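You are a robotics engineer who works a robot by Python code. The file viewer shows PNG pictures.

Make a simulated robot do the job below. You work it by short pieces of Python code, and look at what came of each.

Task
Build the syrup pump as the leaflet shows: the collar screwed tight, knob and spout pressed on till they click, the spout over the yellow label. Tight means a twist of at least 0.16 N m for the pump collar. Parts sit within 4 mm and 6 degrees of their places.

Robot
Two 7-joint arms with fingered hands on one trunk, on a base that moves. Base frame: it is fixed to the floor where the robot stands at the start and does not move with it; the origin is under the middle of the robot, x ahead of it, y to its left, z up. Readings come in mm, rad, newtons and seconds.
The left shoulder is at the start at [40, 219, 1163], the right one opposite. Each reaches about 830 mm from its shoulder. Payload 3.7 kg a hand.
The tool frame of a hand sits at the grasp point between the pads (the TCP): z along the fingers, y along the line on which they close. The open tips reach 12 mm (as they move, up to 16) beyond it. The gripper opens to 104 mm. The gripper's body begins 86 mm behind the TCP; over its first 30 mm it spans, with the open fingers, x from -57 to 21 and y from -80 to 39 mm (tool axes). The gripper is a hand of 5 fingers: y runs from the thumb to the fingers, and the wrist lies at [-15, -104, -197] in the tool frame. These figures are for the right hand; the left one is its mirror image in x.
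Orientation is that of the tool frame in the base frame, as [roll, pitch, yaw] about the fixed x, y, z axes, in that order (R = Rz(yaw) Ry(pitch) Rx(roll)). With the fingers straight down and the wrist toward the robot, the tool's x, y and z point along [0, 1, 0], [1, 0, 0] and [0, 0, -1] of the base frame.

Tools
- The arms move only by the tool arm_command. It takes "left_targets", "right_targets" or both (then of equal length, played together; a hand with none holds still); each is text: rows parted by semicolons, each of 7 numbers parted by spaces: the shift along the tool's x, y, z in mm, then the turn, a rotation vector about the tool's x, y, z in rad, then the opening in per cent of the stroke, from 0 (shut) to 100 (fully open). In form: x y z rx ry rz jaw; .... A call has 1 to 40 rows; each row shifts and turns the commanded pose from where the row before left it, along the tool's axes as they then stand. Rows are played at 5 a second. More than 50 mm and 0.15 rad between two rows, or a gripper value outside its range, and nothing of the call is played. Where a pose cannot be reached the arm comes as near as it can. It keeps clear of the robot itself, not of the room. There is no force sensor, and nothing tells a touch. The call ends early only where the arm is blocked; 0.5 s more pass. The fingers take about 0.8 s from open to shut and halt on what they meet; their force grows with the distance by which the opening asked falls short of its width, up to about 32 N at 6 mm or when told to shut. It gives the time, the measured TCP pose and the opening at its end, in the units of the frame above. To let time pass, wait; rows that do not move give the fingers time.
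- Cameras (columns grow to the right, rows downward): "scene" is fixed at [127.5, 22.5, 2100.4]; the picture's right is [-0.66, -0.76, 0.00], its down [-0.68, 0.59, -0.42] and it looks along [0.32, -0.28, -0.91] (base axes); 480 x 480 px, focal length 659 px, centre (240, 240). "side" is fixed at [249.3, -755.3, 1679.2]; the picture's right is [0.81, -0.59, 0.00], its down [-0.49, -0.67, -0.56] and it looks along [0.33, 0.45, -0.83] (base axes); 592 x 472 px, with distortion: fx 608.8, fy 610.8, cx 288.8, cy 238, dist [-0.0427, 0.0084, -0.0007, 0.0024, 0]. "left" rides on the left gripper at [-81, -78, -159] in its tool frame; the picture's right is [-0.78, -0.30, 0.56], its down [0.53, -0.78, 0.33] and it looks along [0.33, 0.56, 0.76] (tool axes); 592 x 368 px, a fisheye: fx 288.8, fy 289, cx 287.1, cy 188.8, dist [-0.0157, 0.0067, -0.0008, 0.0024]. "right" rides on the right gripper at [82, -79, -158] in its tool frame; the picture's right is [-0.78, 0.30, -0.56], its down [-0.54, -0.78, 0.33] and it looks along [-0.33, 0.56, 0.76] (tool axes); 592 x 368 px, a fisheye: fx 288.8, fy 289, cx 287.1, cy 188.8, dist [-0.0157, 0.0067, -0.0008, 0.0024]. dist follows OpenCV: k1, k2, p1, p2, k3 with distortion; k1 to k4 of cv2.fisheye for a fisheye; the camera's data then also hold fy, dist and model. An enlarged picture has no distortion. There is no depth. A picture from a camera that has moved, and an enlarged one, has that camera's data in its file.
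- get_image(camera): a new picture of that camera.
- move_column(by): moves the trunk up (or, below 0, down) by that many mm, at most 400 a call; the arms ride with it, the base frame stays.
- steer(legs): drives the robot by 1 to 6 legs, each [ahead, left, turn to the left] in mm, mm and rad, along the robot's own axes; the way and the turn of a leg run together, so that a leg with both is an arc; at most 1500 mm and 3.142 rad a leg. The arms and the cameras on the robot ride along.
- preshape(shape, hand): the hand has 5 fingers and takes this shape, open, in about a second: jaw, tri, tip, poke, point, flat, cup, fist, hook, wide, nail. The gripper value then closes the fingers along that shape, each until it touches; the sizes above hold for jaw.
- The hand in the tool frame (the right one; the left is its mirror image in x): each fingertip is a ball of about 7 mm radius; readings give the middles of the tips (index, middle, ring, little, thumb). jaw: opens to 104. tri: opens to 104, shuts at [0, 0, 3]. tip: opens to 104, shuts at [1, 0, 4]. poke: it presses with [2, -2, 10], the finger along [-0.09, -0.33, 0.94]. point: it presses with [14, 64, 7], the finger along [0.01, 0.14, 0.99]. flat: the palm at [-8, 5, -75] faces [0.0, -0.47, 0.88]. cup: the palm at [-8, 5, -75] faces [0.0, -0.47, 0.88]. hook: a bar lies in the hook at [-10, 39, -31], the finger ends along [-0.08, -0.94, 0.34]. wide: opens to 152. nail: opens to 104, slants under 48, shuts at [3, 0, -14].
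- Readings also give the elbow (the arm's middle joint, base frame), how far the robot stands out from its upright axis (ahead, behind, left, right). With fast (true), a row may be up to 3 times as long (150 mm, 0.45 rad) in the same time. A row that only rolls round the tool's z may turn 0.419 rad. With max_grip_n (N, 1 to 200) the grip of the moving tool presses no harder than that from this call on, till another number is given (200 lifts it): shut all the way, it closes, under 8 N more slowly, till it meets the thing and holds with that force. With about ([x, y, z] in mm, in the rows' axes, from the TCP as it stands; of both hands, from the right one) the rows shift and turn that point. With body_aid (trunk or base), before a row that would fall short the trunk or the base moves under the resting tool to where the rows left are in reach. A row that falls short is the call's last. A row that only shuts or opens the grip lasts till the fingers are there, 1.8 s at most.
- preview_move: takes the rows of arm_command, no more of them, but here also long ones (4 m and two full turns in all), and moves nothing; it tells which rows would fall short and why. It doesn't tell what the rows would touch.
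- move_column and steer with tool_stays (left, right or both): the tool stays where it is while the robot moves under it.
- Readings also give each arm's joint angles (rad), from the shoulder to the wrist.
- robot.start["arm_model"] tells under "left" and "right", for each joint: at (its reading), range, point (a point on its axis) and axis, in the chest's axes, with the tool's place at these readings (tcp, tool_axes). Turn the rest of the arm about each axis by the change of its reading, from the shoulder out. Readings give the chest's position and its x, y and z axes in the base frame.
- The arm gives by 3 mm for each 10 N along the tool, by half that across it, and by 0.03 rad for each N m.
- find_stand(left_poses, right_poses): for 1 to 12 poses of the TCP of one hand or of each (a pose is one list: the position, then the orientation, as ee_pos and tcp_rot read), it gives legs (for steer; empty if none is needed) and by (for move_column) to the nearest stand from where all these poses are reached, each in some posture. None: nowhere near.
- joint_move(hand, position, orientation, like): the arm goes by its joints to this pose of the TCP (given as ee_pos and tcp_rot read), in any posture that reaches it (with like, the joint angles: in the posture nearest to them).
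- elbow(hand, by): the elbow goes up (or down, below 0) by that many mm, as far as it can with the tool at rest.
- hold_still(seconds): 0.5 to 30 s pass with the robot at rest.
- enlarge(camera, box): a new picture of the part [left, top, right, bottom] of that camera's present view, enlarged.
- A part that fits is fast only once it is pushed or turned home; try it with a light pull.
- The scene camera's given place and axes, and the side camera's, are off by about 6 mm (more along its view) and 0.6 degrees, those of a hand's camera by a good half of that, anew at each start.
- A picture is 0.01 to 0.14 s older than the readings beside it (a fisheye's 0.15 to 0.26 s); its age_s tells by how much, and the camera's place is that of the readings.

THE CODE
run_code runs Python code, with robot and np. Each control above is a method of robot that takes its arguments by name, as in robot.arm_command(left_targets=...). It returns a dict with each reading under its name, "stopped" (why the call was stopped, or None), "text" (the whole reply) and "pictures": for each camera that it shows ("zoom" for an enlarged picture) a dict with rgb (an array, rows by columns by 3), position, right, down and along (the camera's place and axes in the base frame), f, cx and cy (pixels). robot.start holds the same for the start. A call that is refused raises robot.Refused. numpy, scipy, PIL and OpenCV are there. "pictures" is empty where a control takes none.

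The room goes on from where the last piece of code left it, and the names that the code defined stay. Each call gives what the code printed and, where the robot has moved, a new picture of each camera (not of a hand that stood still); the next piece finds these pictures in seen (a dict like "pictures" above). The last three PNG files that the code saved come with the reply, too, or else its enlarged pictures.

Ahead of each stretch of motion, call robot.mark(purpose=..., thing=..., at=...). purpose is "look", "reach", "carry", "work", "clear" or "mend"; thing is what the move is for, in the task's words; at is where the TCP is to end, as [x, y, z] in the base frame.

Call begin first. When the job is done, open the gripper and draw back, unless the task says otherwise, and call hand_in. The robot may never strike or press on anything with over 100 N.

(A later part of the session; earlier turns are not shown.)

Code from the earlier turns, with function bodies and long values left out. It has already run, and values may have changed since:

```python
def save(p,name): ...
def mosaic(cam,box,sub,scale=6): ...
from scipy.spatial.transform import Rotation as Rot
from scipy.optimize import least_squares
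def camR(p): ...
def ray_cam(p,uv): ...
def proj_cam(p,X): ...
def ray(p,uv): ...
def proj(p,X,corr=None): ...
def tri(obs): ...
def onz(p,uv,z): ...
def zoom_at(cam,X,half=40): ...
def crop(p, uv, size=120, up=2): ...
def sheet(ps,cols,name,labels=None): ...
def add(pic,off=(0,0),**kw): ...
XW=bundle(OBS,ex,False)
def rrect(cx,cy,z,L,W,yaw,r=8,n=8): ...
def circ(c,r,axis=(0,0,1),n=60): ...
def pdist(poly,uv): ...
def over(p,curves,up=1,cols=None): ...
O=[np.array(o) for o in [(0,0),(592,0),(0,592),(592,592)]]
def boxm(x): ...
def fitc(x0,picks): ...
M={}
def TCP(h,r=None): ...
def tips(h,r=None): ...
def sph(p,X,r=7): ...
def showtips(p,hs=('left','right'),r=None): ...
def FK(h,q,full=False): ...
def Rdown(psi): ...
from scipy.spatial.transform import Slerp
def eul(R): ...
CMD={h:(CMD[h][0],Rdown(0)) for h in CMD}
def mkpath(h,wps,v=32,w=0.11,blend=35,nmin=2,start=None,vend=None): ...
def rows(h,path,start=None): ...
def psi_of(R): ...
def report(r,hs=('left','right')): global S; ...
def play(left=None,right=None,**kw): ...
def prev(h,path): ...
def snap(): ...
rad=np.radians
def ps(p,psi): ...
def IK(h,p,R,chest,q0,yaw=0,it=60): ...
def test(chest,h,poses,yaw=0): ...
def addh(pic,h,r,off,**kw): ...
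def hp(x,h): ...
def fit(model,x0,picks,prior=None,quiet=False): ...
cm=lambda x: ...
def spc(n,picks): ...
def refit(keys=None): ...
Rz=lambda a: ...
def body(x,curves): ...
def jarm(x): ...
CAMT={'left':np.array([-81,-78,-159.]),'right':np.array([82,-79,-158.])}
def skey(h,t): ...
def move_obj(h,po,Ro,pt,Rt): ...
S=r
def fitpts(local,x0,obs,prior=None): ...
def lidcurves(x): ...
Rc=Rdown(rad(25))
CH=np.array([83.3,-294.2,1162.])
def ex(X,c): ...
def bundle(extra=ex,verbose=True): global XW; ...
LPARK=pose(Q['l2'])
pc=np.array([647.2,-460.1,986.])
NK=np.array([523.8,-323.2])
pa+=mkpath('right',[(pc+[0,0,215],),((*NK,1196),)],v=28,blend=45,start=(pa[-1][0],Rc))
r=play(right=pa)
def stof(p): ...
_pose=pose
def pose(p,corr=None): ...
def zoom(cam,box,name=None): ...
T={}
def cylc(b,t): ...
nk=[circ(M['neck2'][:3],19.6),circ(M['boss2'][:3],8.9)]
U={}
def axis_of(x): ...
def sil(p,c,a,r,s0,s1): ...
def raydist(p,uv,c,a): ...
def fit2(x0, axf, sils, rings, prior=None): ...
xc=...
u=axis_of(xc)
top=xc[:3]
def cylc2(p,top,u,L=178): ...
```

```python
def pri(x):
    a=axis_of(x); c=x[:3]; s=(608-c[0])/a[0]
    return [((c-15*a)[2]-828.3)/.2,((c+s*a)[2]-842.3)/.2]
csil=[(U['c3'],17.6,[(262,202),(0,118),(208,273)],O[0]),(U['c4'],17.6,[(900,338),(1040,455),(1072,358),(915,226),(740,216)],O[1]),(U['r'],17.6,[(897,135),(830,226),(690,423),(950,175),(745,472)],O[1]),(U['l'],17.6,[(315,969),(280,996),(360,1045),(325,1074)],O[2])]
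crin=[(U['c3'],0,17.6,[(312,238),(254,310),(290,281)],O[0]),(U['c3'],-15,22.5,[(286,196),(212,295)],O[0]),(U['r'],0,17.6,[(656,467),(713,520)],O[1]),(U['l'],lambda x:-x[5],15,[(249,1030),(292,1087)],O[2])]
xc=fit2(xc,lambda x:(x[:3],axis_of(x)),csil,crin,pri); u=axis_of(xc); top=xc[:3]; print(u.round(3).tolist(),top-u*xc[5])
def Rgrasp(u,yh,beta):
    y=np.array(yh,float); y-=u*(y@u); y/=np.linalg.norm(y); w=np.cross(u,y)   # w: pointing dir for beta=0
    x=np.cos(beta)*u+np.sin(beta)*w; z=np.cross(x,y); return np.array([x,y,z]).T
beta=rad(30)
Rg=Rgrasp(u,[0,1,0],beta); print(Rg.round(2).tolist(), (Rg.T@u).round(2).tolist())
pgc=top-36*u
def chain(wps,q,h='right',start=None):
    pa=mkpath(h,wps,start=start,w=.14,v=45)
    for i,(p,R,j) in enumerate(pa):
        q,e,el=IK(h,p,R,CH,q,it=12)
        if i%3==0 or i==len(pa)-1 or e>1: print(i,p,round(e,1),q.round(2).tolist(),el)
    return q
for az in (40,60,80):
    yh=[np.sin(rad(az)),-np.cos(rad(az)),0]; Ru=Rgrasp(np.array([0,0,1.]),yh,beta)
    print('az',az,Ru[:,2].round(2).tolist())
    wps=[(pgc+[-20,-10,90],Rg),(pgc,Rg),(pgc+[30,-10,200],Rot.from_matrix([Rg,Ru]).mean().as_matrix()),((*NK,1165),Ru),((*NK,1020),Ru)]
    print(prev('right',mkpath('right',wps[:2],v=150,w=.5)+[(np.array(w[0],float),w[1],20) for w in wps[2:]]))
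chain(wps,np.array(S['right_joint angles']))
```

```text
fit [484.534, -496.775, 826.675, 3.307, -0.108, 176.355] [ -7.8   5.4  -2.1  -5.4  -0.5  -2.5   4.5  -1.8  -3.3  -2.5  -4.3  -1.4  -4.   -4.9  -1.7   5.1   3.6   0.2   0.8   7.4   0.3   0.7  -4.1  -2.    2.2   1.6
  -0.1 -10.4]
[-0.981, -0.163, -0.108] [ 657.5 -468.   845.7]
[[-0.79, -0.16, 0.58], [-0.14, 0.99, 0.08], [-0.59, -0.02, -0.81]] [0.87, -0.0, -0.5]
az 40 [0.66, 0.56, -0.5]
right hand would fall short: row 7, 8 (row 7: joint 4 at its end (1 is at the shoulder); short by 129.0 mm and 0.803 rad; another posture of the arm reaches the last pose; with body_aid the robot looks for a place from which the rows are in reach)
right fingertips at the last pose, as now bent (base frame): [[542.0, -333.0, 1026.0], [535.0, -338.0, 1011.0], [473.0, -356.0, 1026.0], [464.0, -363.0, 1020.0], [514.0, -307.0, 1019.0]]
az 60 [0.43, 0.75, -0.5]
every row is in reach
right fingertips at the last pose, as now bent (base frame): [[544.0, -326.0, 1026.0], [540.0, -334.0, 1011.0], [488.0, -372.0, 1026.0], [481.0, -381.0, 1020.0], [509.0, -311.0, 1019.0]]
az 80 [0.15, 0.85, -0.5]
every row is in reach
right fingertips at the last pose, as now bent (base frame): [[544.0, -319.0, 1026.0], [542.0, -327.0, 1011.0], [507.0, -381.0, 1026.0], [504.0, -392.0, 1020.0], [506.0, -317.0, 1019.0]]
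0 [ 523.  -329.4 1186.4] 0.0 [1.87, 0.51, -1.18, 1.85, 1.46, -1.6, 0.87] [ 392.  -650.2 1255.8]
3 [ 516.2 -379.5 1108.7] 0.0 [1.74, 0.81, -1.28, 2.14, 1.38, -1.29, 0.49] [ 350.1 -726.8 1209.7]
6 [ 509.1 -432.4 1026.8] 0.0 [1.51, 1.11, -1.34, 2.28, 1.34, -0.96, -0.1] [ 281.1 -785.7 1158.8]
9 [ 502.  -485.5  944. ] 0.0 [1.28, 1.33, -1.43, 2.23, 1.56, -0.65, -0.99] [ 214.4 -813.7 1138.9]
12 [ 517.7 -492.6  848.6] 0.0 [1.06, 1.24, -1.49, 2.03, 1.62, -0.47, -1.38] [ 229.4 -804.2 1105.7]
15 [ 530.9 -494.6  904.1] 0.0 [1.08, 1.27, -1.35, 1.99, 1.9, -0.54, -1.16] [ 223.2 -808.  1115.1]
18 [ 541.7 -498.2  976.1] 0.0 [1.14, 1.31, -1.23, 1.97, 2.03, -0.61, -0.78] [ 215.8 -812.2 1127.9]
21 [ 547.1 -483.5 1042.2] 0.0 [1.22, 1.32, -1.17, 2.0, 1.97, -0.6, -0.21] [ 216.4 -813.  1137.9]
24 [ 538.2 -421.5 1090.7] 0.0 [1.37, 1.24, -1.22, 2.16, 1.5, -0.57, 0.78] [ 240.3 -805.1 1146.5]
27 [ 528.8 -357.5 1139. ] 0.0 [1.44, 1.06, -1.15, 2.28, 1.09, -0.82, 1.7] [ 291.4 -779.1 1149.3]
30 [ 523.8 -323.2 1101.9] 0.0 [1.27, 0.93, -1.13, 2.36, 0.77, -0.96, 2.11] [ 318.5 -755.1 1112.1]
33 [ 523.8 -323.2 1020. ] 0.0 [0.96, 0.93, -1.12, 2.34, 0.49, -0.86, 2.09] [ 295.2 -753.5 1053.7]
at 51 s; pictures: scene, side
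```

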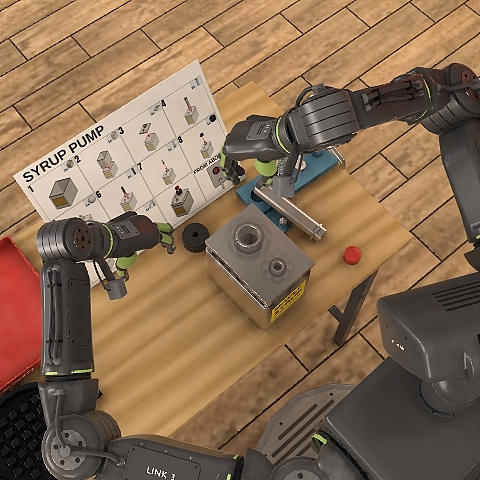

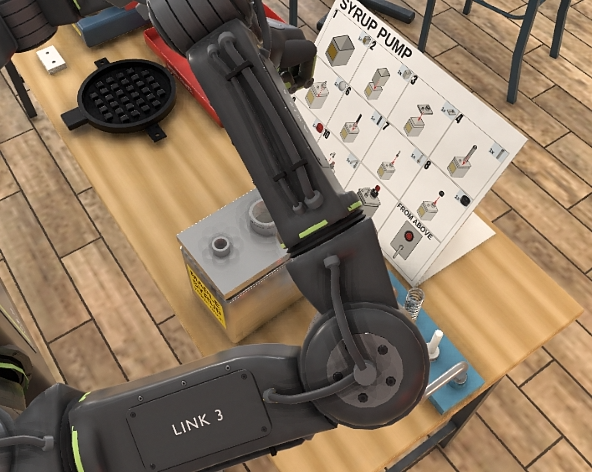

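```python
robot.mark(purpose='mend',thing='cylinder',at=pgc.tolist())
Rm=Slerp([0,1],Rot.from_matrix([CMD['right'][1],Rg]))(0.7).as_matrix()
r=play(right=mkpath('right',[((500,-480,1040),Rm,62),(pgc+[-14,-2,48],Rg,62)],v=36,w=.12,blend=60)); print(r['right_fingertips'])
snap(); S10=S
V={}
V['r']=zoom_at('right',pgc+[20,0,0],75); V['c']=zoom_at('scene',pgc+[30,0,20],55); V['s']=zoom_at('side',pgc+[30,0,20],65)
sheet([showtips(over(V[k],cylc2(V[k],top,u,xc[5])+[sph(V[k],XW['ball'],8)]),['right']) for k in ['c','s','r']]+[V['r']],2,'a.png')
```

```text
right t=55.0 p=[ 505.5 -491.5  877.7] psi=99.2 err=[-0.3  1.4 -0.9] rerr(deg)=[-0.14, 0.11, -0.17] grip=65.3 q=[0.89, 1.29, -1.22, 2.13, 1.54, -0.58, -1.28] elbow=[212.1, -809.1, 1104.4]
[[9.1, 38.6, 4.0], [-9.4, 39.0, 4.1], [-25.1, -7.6, -55.3], [-35.8, -8.2, -62.0], [0.4, -40.3, 3.1]]
at 55 s; pictures: scene, right, side, a.png
```

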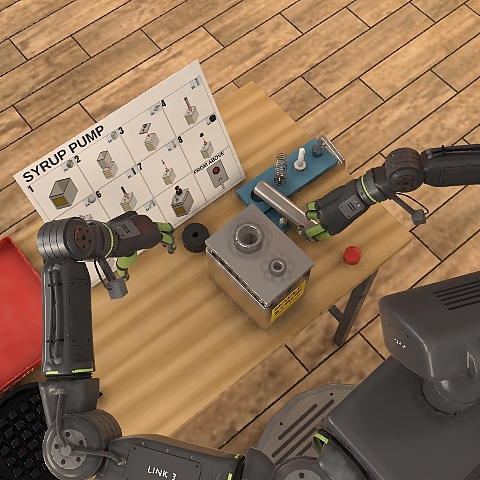

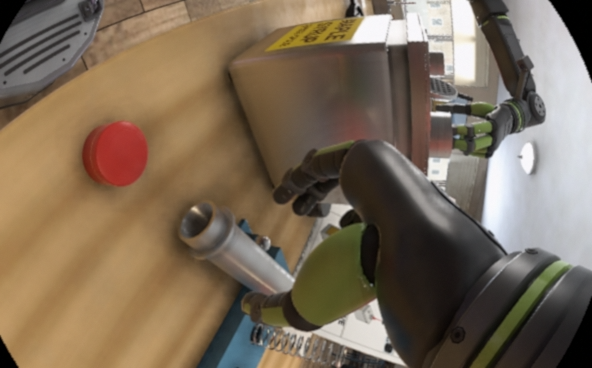

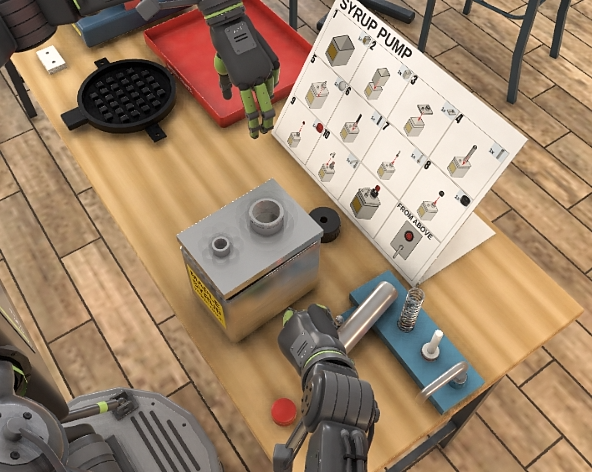

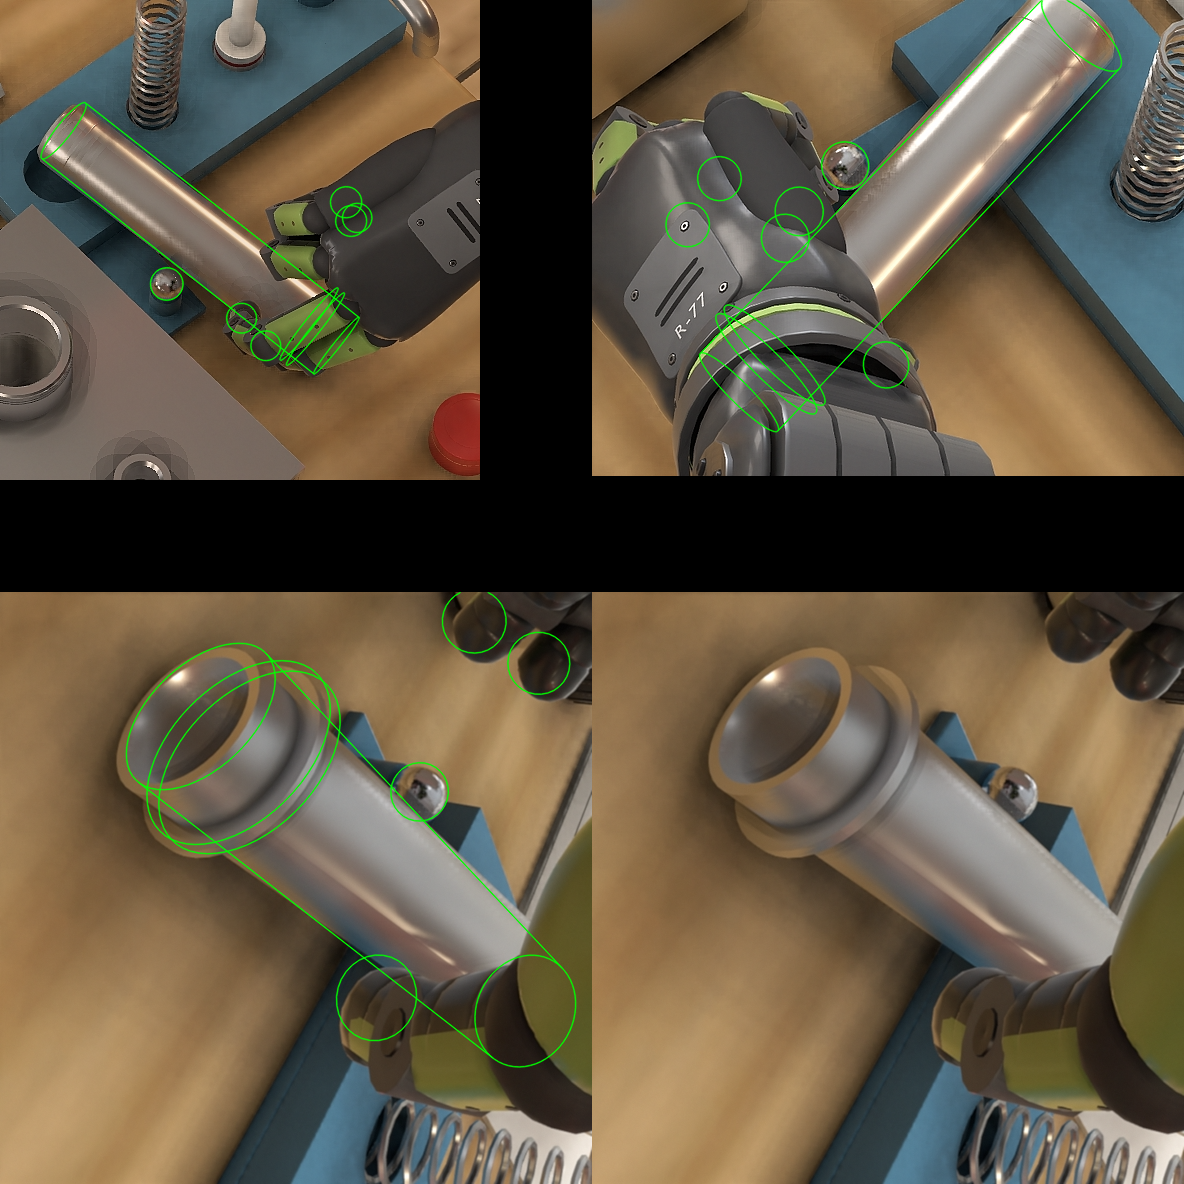

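```python
csil2=[(V['r'],17.6,[(920,724),(1000,800),(1110,905),(822,857),(900,915),(960,957)],O[3]),(V['s'],17.6,[(905,139),(980,52),(1000,192),(1090,98),(900,296)],O[1])]+csil[1:]
crin2=[(V['r'],0,17.6,[(709,752),(818,648),(853,683),(745,795)],O[3]),(V['r'],-13,22.5,[(736,810),(785,857),(875,666)],O[3])]+crin
xc=fit2(xc,lambda x:(x[:3],axis_of(x)),csil2,crin2); u=axis_of(xc); top=xc[:3]; print(u.round(3).tolist(),top-u*xc[5], (top-15*u)[2]-22.4)
sheet([showtips(over(V[k],cylc2(V[k],top,u,xc[5])+[sph(V[k],XW['ball'],8)]),['right']) for k in ['c','s','r']],2,'a.png')
Rg=Rgrasp(u,[0,1,0],beta); print(top-36*u)
```

```text
fit [485.017, -497.932, 824.617, 3.327, -0.136, 176.197] [ 2.5  3.9  5.8 -1.8  0.3 -0.2 -1.1  2.3  1.3  5.8 -3.9 -6.2 -0.1 -2.7  5.6 -4.1 -5.2 -3.5 -3.8  0.1 -4.2 -6.2 -3.5  6.2  5.1  2.3 -0.8 -2.1 -0.2 -1.6  8.4
 -2.2  0.7  0.6  8.6  0.8  0.5 -3.4 -0.2  1.7  1.8]
[-0.974, -0.182, -0.136] [ 656.6 -465.8  848.6] 804.2550858532857
[ 520.1 -491.4  829.5]
at 55 s; pictures: a.png
```

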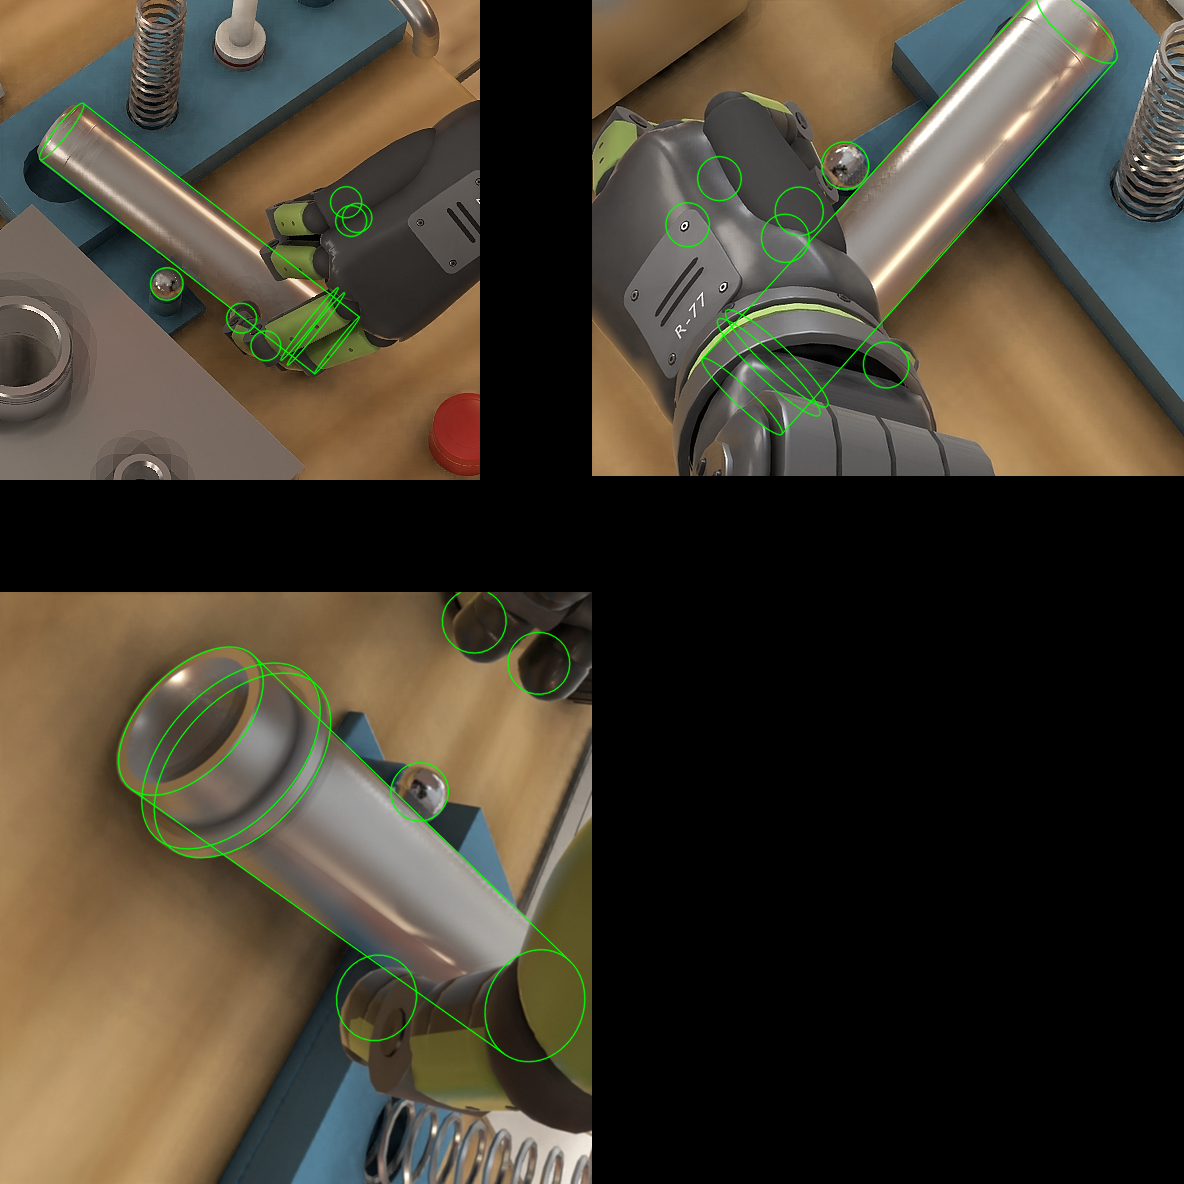

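```python
wv=np.cross(u,Rg[:,1]); pgc=top-36*u+2.0*wv
pa=mkpath('right',[(pgc+[-3,0,18],Rg,58),(pgc,Rg,54)],v=13,blend=10)
pa+=[(pgc,Rg,j) for j in (44,34,22,12,12)]
r=play(right=pa,max_grip_n=200); print(r['right_fingertips'])
snap(); Sg=S
a=zoom('right',[200,160,360,320]); b=zoom_at('scene',pgc+[30,0,20],55)
sheet([showtips(over(p,cylc2(p,top,u,xc[5])),['right']) for p in (a,b)]+[a],2,'a.png')
```

```text
right t=58.9 p=[ 520.4 -491.   829.3] psi=100.2 err=[0.  0.4 1.8] rerr(deg)=[-0.04, 0.03, -0.17] grip=26.3 q=[0.8, 1.2, -1.25, 2.0, 1.54, -0.49, -1.43] elbow=[222.9, -800.6, 1078.6]
[[10.0, 22.5, 3.8], [-7.7, 21.9, 2.7], [-25.2, -5.3, -65.0], [-36.9, -6.1, -70.1], [0.2, -20.7, 2.0]]
at 59 s; pictures: scene, right, side, a.png
```

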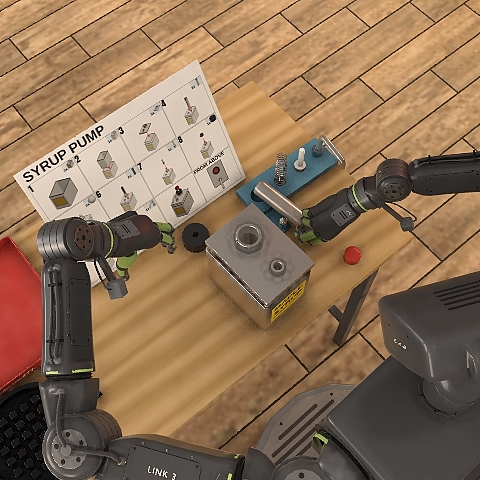

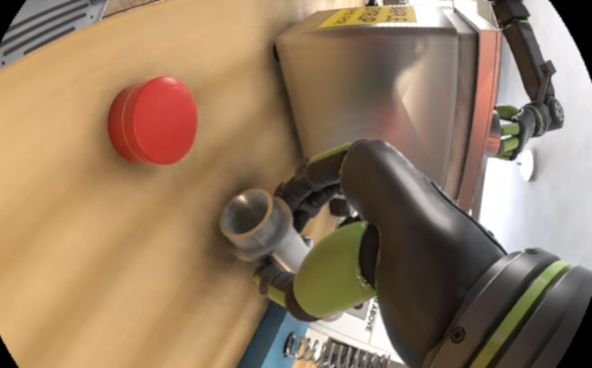

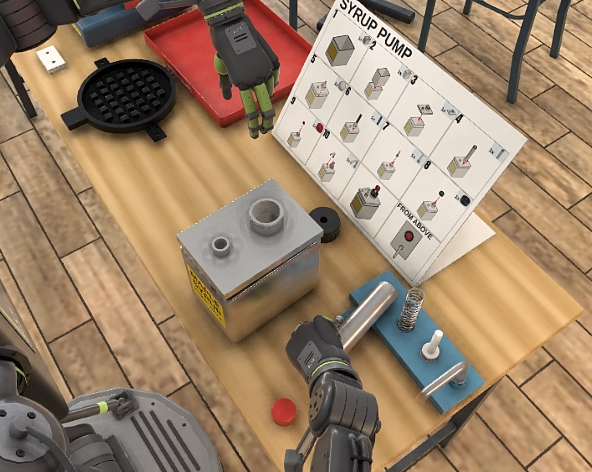

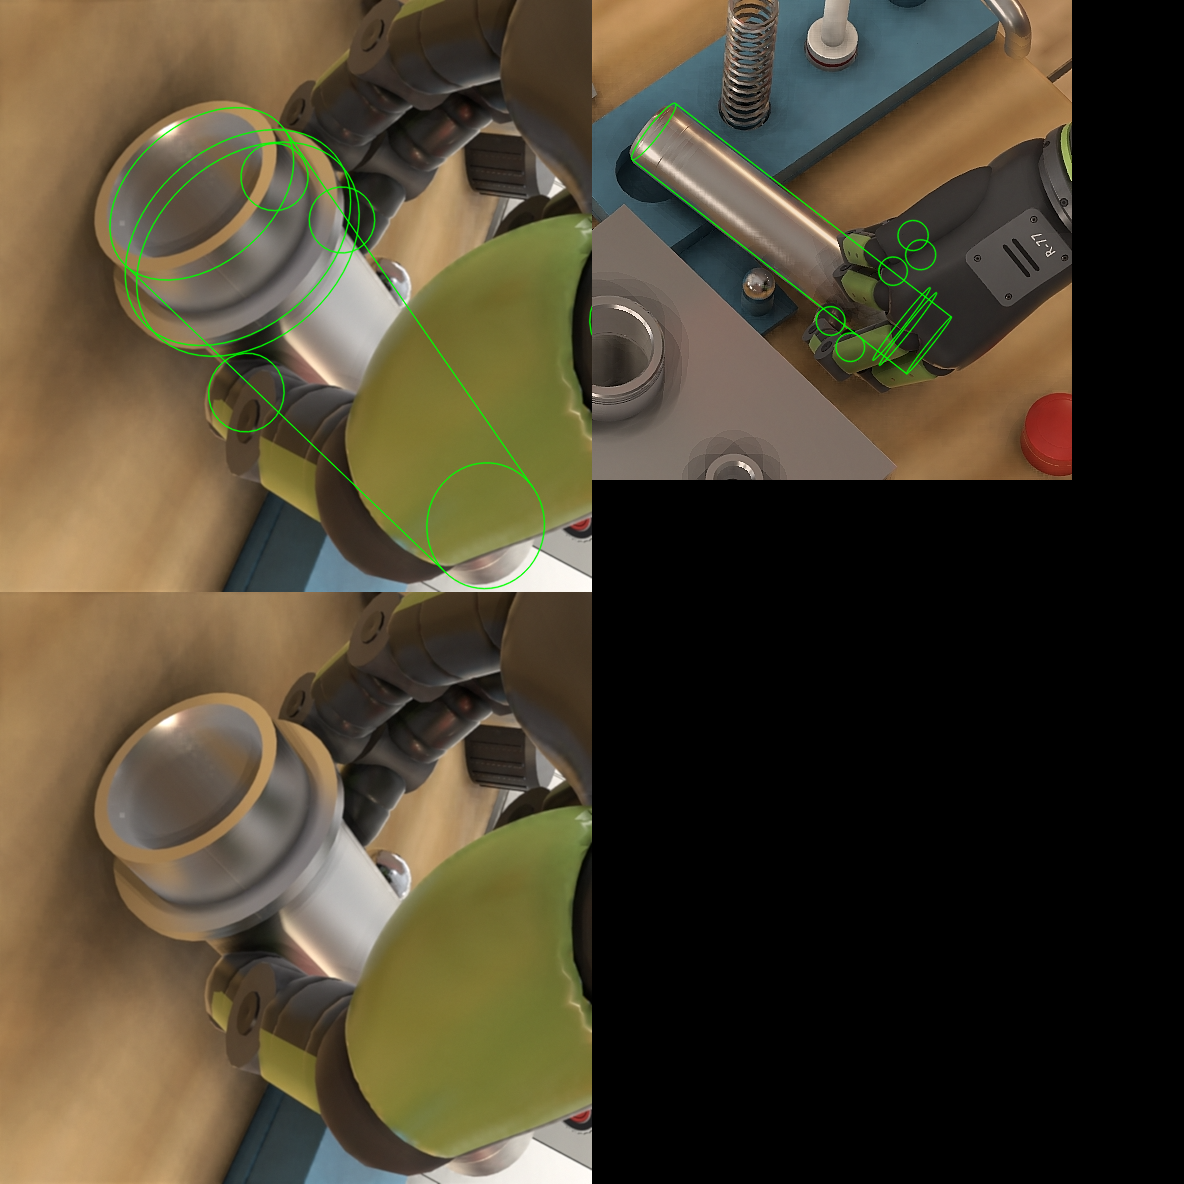

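```python
bot=top-u*xc[5]
CYL_T=(Rg.T@(top-pgc),Rg.T@u)
def arcpose(a,lift):
    Q=Rot.from_rotvec(Rg[:,1]*a).as_matrix(); return bot+[0,0,lift]+Q@(pgc-bot),Q@Rg
wps=[arcpose(rad(a),l) for a,l in ((3,7),(12,14),(24,18))]
print([w[0] for w in wps])
r=play(right=mkpath('right',wps,v=13,w=.07,blend=10)); print(r['right_fingertips'])
snap()
t,R=TCP('right'); tp=t+R@CYL_T[0]; uu=R@CYL_T[1]
a=zoom('right',[200,160,360,320]); b=zoom_at('scene',tp-90*uu,55); c=zoom_at('side',tp-90*uu,65)
sheet([over(p,cylc2(p,tp,uu,xc[5])) for p in (a,b,c)],2,'a.png')
```

```text
[array([ 519.4, -491.4,  841.8]), array([ 518.9, -490.9,  870.8]), array([ 523.5, -489.3,  903.7])]
right t=61.0 p=[ 523.8 -488.   902.9] psi=100.5 err=[ 0.3  1.3 -0.8] rerr(deg)=[-0.06, 0.1, 0.1] grip=25.7 q=[1.14, 1.06, -1.23, 1.86, 1.81, -1.1, -1.18] elbow=[281.7, -779.3, 1099.9]
[[10.0, 22.0, 3.0], [-7.3, 20.9, 2.8], [-25.2, -5.3, -65.0], [-37.7, -4.7, -70.0], [0.2, -20.7, 2.0]]
at 61 s; pictures: scene, right, side, a.png
```

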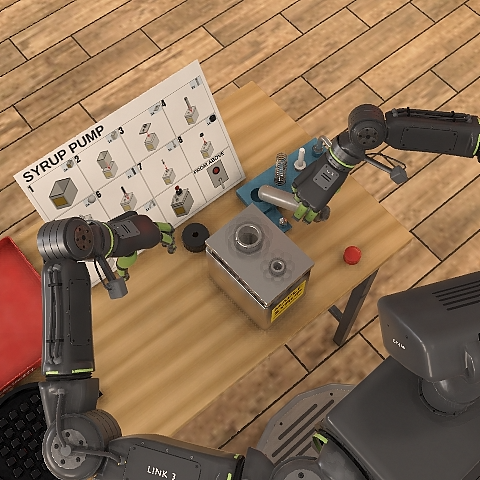

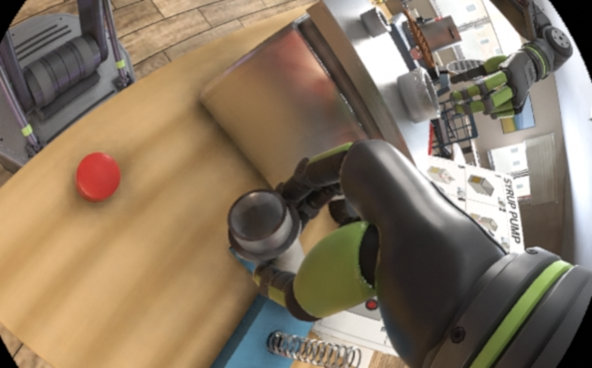

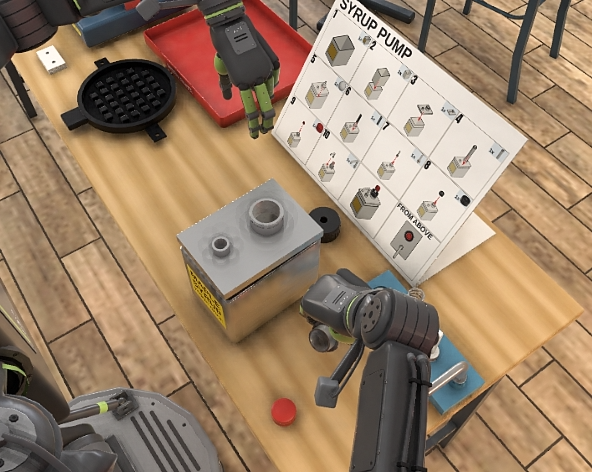

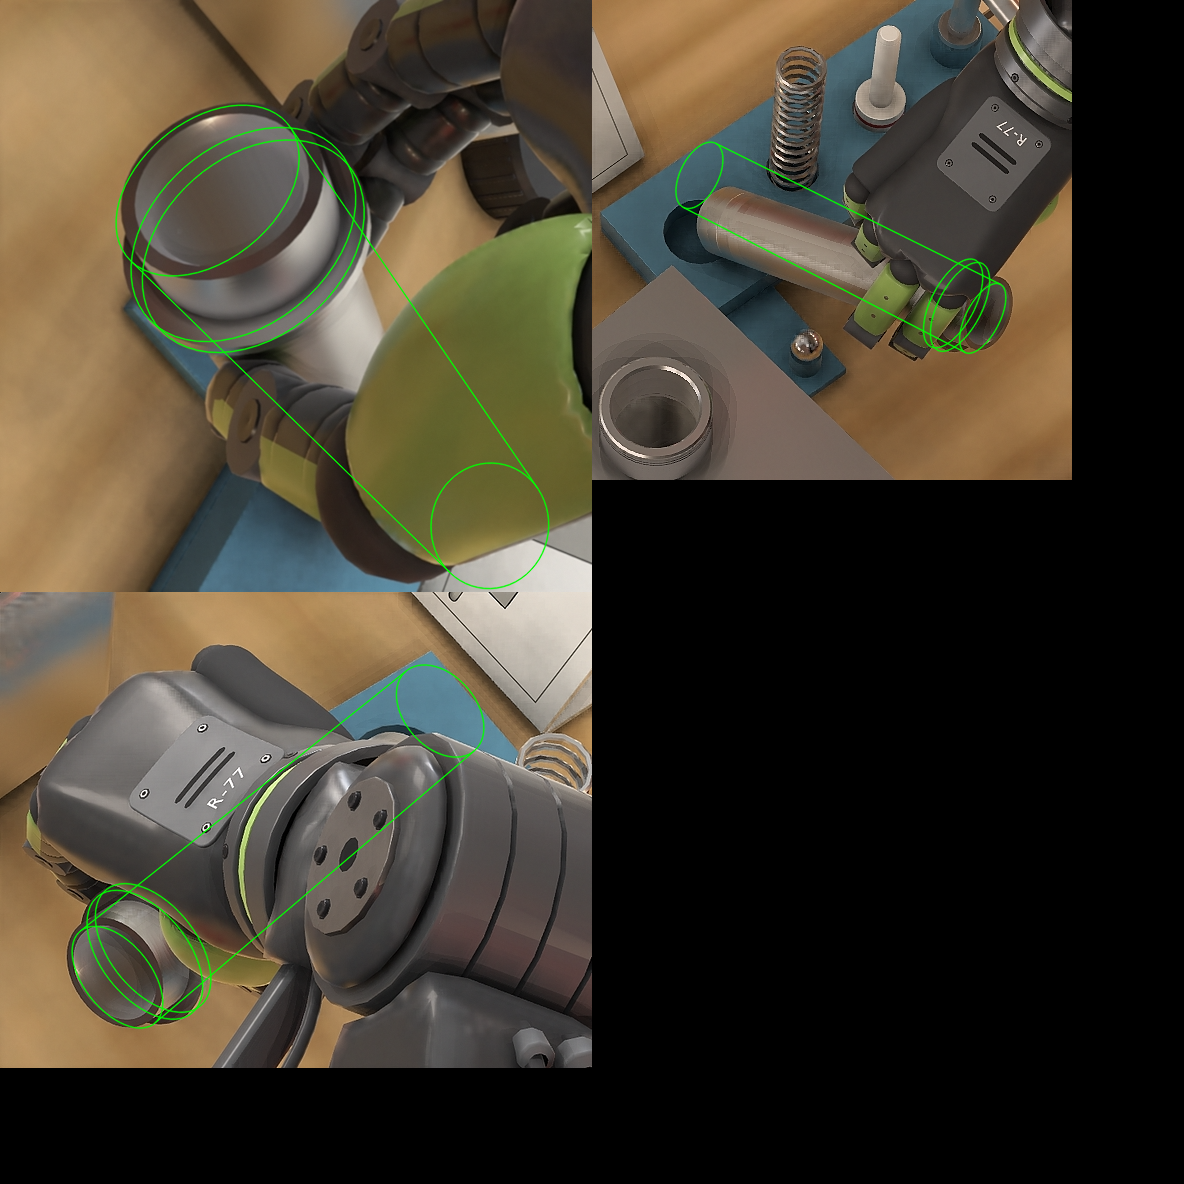

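```python
W={'r':a,'c':b,'s':c}
xc2=fit2(np.r_[tp,3.33,0.45,176.3],lambda x:(x[:3],axis_of(x)),
 [(W['c'],17.6,[(760,197),(850,227),(730,263),(830,298)],O[1]),(W['r'],17.6,[(372,290),(382,330),(215,362)],O[0])],
 [(W['r'],0,17.6,[(121,212),(235,102),(325,175),(195,279),(290,242)],O[0]),(W['r'],-13,22.5,[(124,275),(215,348)],O[0]),(W['s'],0,17.6,[(67,950),(100,923),(165,1000),(135,1027)],O[2]),(W['c'],0,17.6,[(1012,300)],O[1]),(W['c'],lambda x:-x[5],15,[(697,225)],O[1])],lambda x:[(x[5]-176.3)/.5])
u2=axis_of(xc2); top2=xc2[:3]; bot2=top2-u2*176.3; print(bot2,np.degrees(xc2[3:5]))
t,R=CMD['right']; print('in hand',R.T@(top2-t),(R.T@u2).round(3).tolist(), 'axis offset',R.T@((top2-t)-u2*(u2@(top2-t))))
sheet([over(p,cylc2(p,top2,u2,176.3)) for p in (a,b,c)],2,'a.png')
HAND=np.array([(9,22,4,9),(-8,22,4,9),(0,-21,3,9),(9,38,-20,11),(-10,38,-20,11),(0,-38,-22,12),(9,48,-42,11),(-11,48,-42,11),(0,-45,-50,15),(5,-48,-85,20),(10,25,-85,14),(-12,28,-88,14),(-32,22,-85,14),(-46,15,-90,13),(-27,-6,-62,10),(-38,-7,-68,10),(-30,25,-45,11),(-44,18,-52,11),(-40,-25,-115,20),(-15,-60,-140,42),(-15,-104,-197,52),(86,-86,-168,24),(50,-85,-165,12)],float)
def clear(h,path,caps,boxes=()):
    best={}
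    for i,(p,R,j) in enumerate(path):
        X=p+hp(HAND[:,:3],h)@R.T
        for n,(a_,b_,r_) in caps.items():
            a_=np.array(a_,float);d=np.array(b_)-a_;s=np.clip((X-a_)@d/(d@d),0,1); e=np.linalg.norm(X-a_-np.outer(s,d),axis=1)-r_-HAND[:,3]
            if e.min()<best.get(n,(1e9,))[0]: best[n]=(round(e.min(),1),i,int(e.argmin()))
        q=(X-[493.6,-324,890])@Rz(.03); e=np.linalg.norm(np.maximum(np.abs(q)-[87,62,85],0),axis=1)-HAND[:,3]
        if e.min()<best.get('pump',(1e9,))[0]: best['pump']=(round(e.min(),1),i,int(e.argmin()))
        nl=np.array([-0.865,0.02,0.5]); e=(X-[712,-260,809])@nl-HAND[:,3]; e[(X[:,1]<-500)|(X[:,1]>-30)]=999
        if e.min()<best.get('leaf',(1e9,))[0]: best['leaf']=(round(e.min(),1),i,int(e.argmin()))
    return best
CAPS={'spring':((643.7,-520,825),(643.6,-520,920),12.5),'piston':((641,-577,825),(641,-577,893),13),'spout':((642,-633,825),(642,-633,900),11),'spout2':((642,-633,900),(560,-633,895),8)}
ha=np.cross(u2,[0,0,1.]); ha/=np.linalg.norm(ha); e2=xc2[4]
def raise_pose(s,spin,lift):
    Q=Rot.from_rotvec(ha*(np.pi/2-e2)*s).as_matrix()@Rot.from_rotvec(u2*spin).as_matrix()
    return bot2+[0,0,lift]+Q@(t-bot2),Q@R
wps=[raise_pose(s,rad(-105)*s,l) for s,l in ((.2,6),(.4,12),(.6,20),(.8,32),(1,48))]
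pa=mkpath('right',wps,v=20,w=.1,blend=15); print(len(pa),clear('right',pa,CAPS)); print(wps[-1][0],wps[-1][1].round(2).tolist()); print(prev('right',pa))
```

```text
fit [489.904, -494.839, 920.288, 3.323, 0.505, 176.233] [ 0.4  0.1  0.7  0.2  1.4 -2.7 -0.5 -0.3 -1.4  0.1  0.1 -1.6 -0.4  4.6  3.9 -4.9 -1.5 -1.   0.7 -0.2 -0.1]
[ 641.7 -467.1  835. ] [190.4  28.9]
in hand [ 29.1   0.2 -24.2] [0.734, -0.012, -0.679] axis offset [1.3 0.6 1.4]
23 {'spring': (np.float64(59.8), 11, 17), 'piston': (np.float64(99.4), 13, 17), 'spout': (np.float64(118.7), 13, 18), 'spout2': (np.float64(95.4), 1, 5), 'pump': (np.float64(45.2), 0, 7), 'leaf': (np.float64(123.2), 22, 4)}
[ 640.9 -469.  1021.5] [[0.05, 1.0, 0.04], [0.68, -0.06, 0.73], [0.73, -0.01, -0.68]]
every row is in reach
right fingertips at the last pose, as now bent (base frame): [[664.0, -461.0, 1026.0], [662.0, -473.0, 1014.0], [633.0, -533.0, 1048.0], [632.0, -545.0, 1042.0], [621.0, -466.0, 1021.0]]
at 61 s; pictures: scene, side, a.png
```

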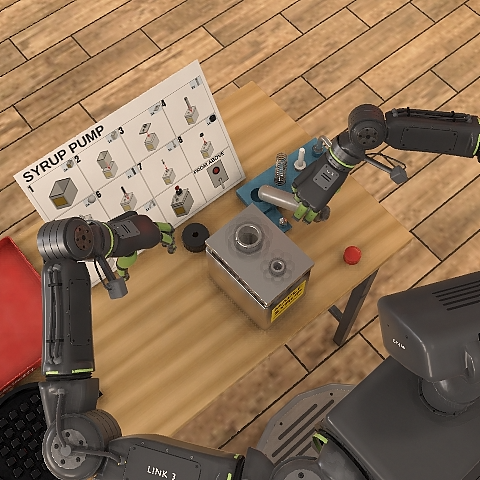

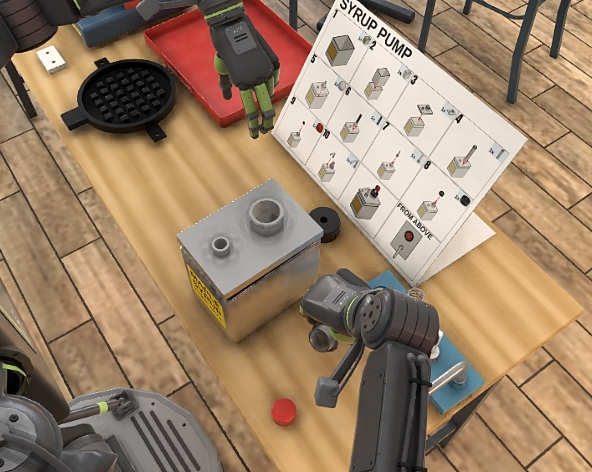

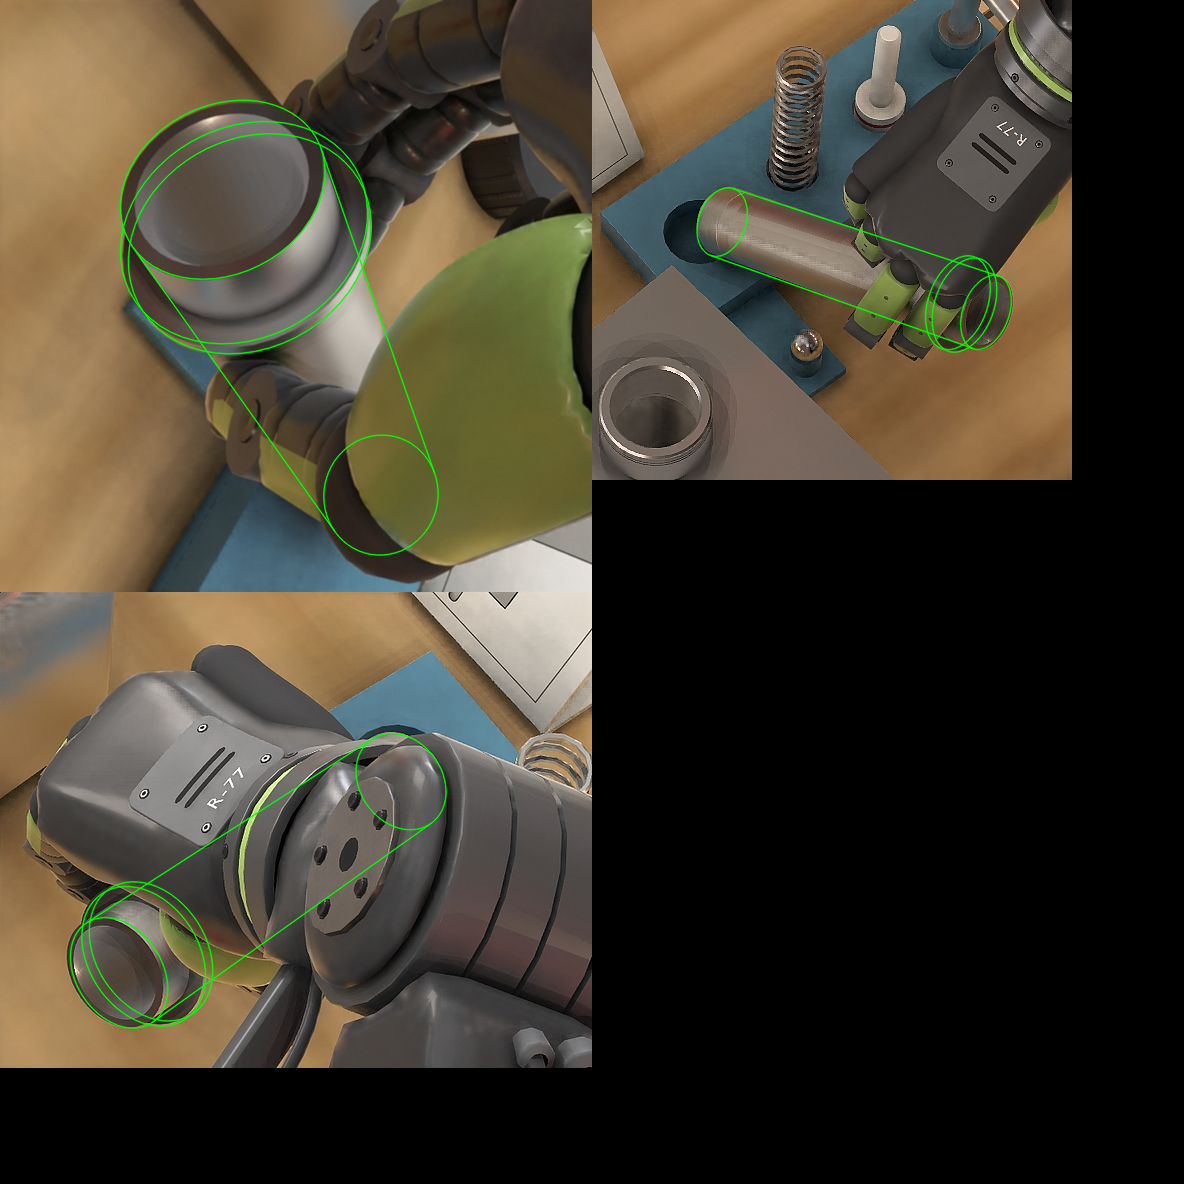

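```python
wps=[raise_pose(s,rad(-105)*s,l) for s,l in ((.2,-1),(.4,0),(.6,5),(.8,18),(1,40))]
pa=mkpath('right',wps,v=20,w=.1,blend=15)
CYL_T=(R.T@(top2-t),R.T@u2)
r=play(right=pa); print(r['right_fingertips'])
snap()
t,R=CMD['right']; tp=t+R@CYL_T[0]; uu=R@CYL_T[1]
a=zoom('right',[200,160,360,320]); b=zoom_at('scene',tp-90*uu,55); c=zoom_at('side',tp-90*uu,65); d=zoom_at('left',tp-70*uu,55)
sheet([over(p,cylc2(p,tp,uu,176.3)) for p in (a,b,c,d)],2,'a.png')
```

```text
right t=65.8 p=[ 641.2 -468.7 1013.1] psi=-3.5 err=[ 0.3  0.3 -0.4] rerr(deg)=[-0.12, -0.17, -0.17] grip=24.2 q=[1.49, 1.1, -1.55, 1.78, 1.58, -0.54, 1.0] elbow=[283.4, -780.4, 1150.8]
[[9.3, 20.9, 3.7], [-7.9, 19.8, 2.9], [-25.2, -5.3, -65.0], [-37.7, -4.7, -70.0], [1.2, -20.3, 1.3]]
at 66 s; pictures: scene, right, side, a.png
```

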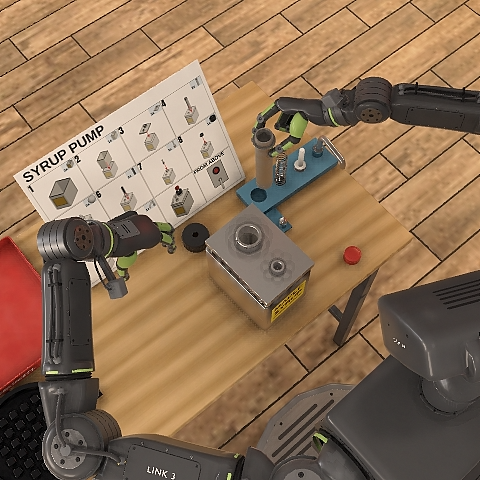

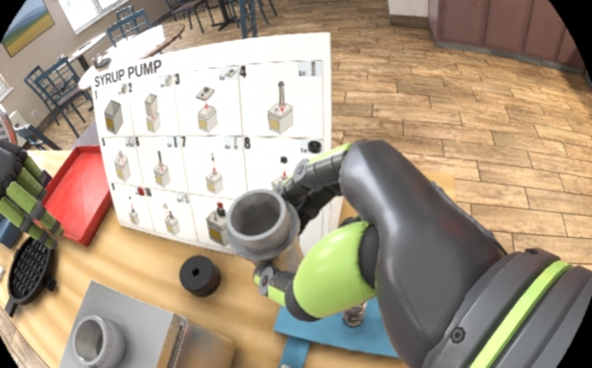

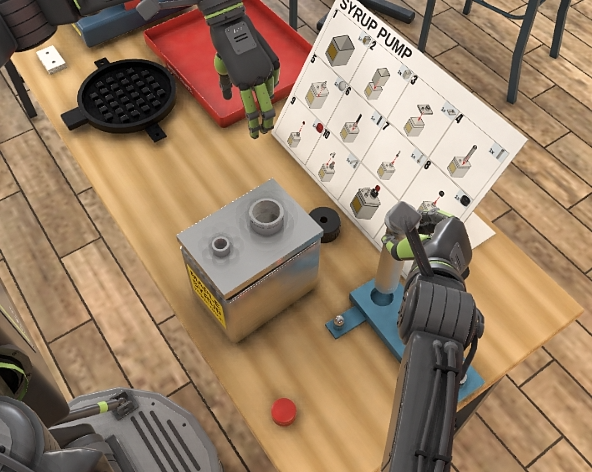

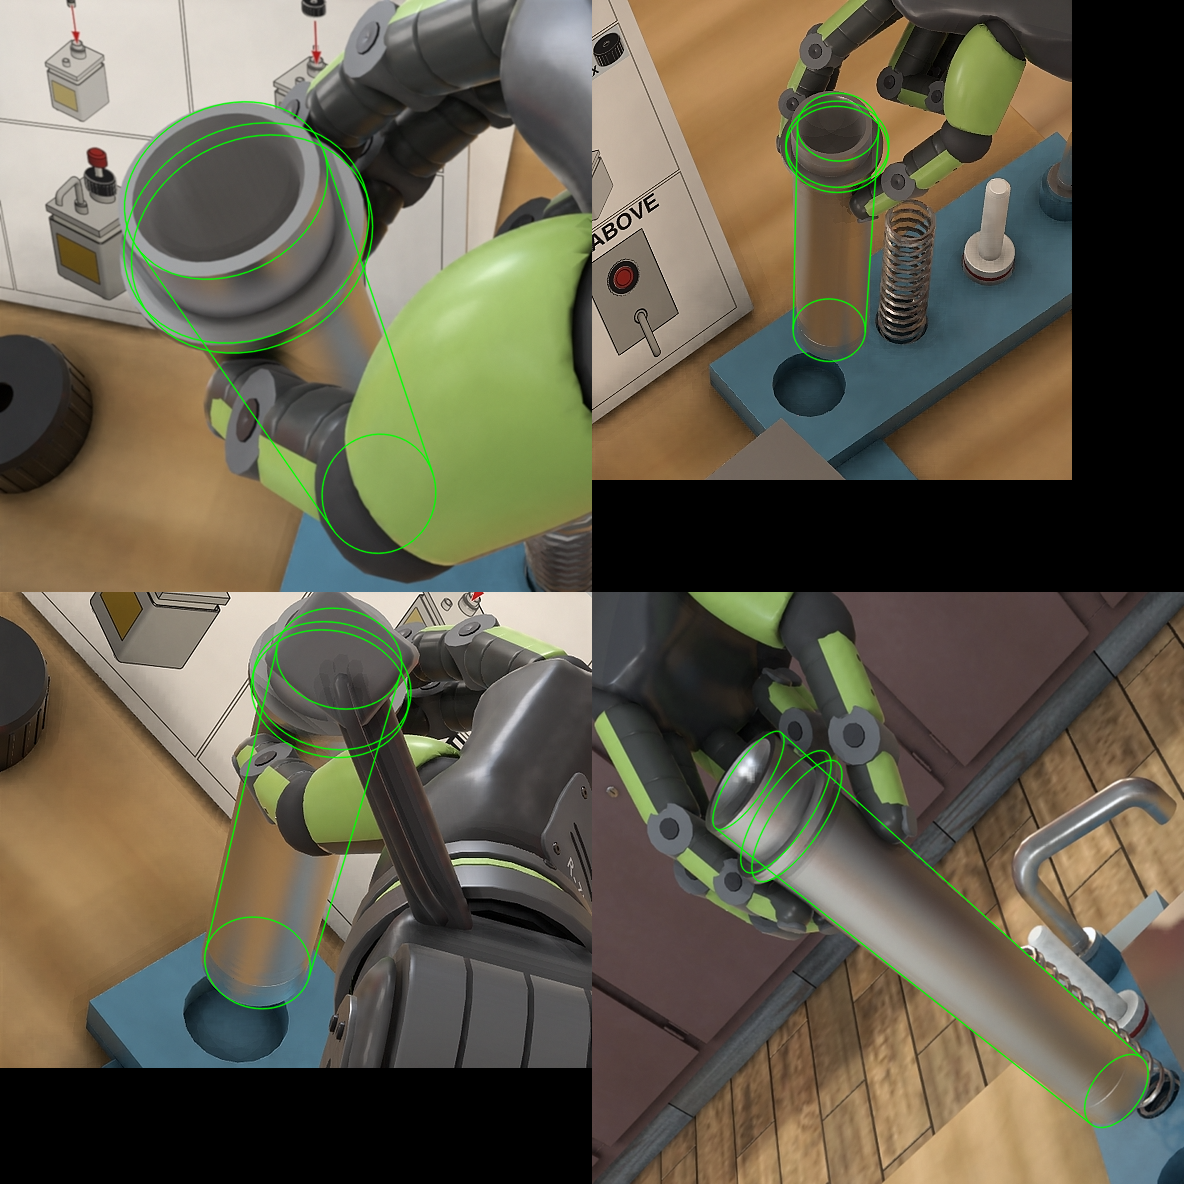

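```python
robot.mark(purpose='carry',thing='cylinder',at=[*NK,1022])
bt=tp-176.3*uu
d=np.array([*NK,1008])-bt
pa=mkpath('right',[(t+[0,0,152],),(t+d+[0,0,14],),(t+d,)],v=24,blend=40)
print(prev('right',pa))
r=play(right=pa); print(r['right_fingertips'])
snap(); S11=S
t,R=CMD['right']; tp=t+R@CYL_T[0]; uu=R@CYL_T[1]
X={}
X['r']=zoom('right',[200,160,360,320]); X['c']=zoom_at('scene',tp-100*uu,62); X['s']=zoom_at('side',[*NK,1020],49); X['l']=zoom_at('left',[*NK,1030],55); X['c2']=zoom_at('scene',[*NK,1010],40)
sheet([over(X[k],cylc2(X[k],tp,uu,176.3)+nk) for k in ['r','c','s','l']],2,'a.png')
sheet([X[k] for k in ['c2','s','l']],2,'b.png')
```

```text
every row is in reach
right fingertips at the last pose, as now bent (base frame): [[545.0, -316.0, 1152.0], [543.0, -329.0, 1139.0], [515.0, -389.0, 1173.0], [514.0, -401.0, 1167.0], [503.0, -321.0, 1147.0]]
right t=69.5 p=[ 522.5 -323.7 1146.2] psi=-3.5 err=[-0.5  1.4 -0.3] rerr(deg)=[-0.12, -0.17, -0.17] grip=24.2 q=[1.89, 0.92, -1.52, 2.22, 1.25, -0.92, 1.89] elbow=[323.0, -751.2, 1227.9]
[[8.7, 21.7, 4.8], [-9.5, 20.3, 3.0], [-25.2, -5.3, -65.0], [-37.7, -4.7, -70.0], [0.2, -20.5, 1.8]]
at 70 s; pictures: scene, right, side, a.png, b.png
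```

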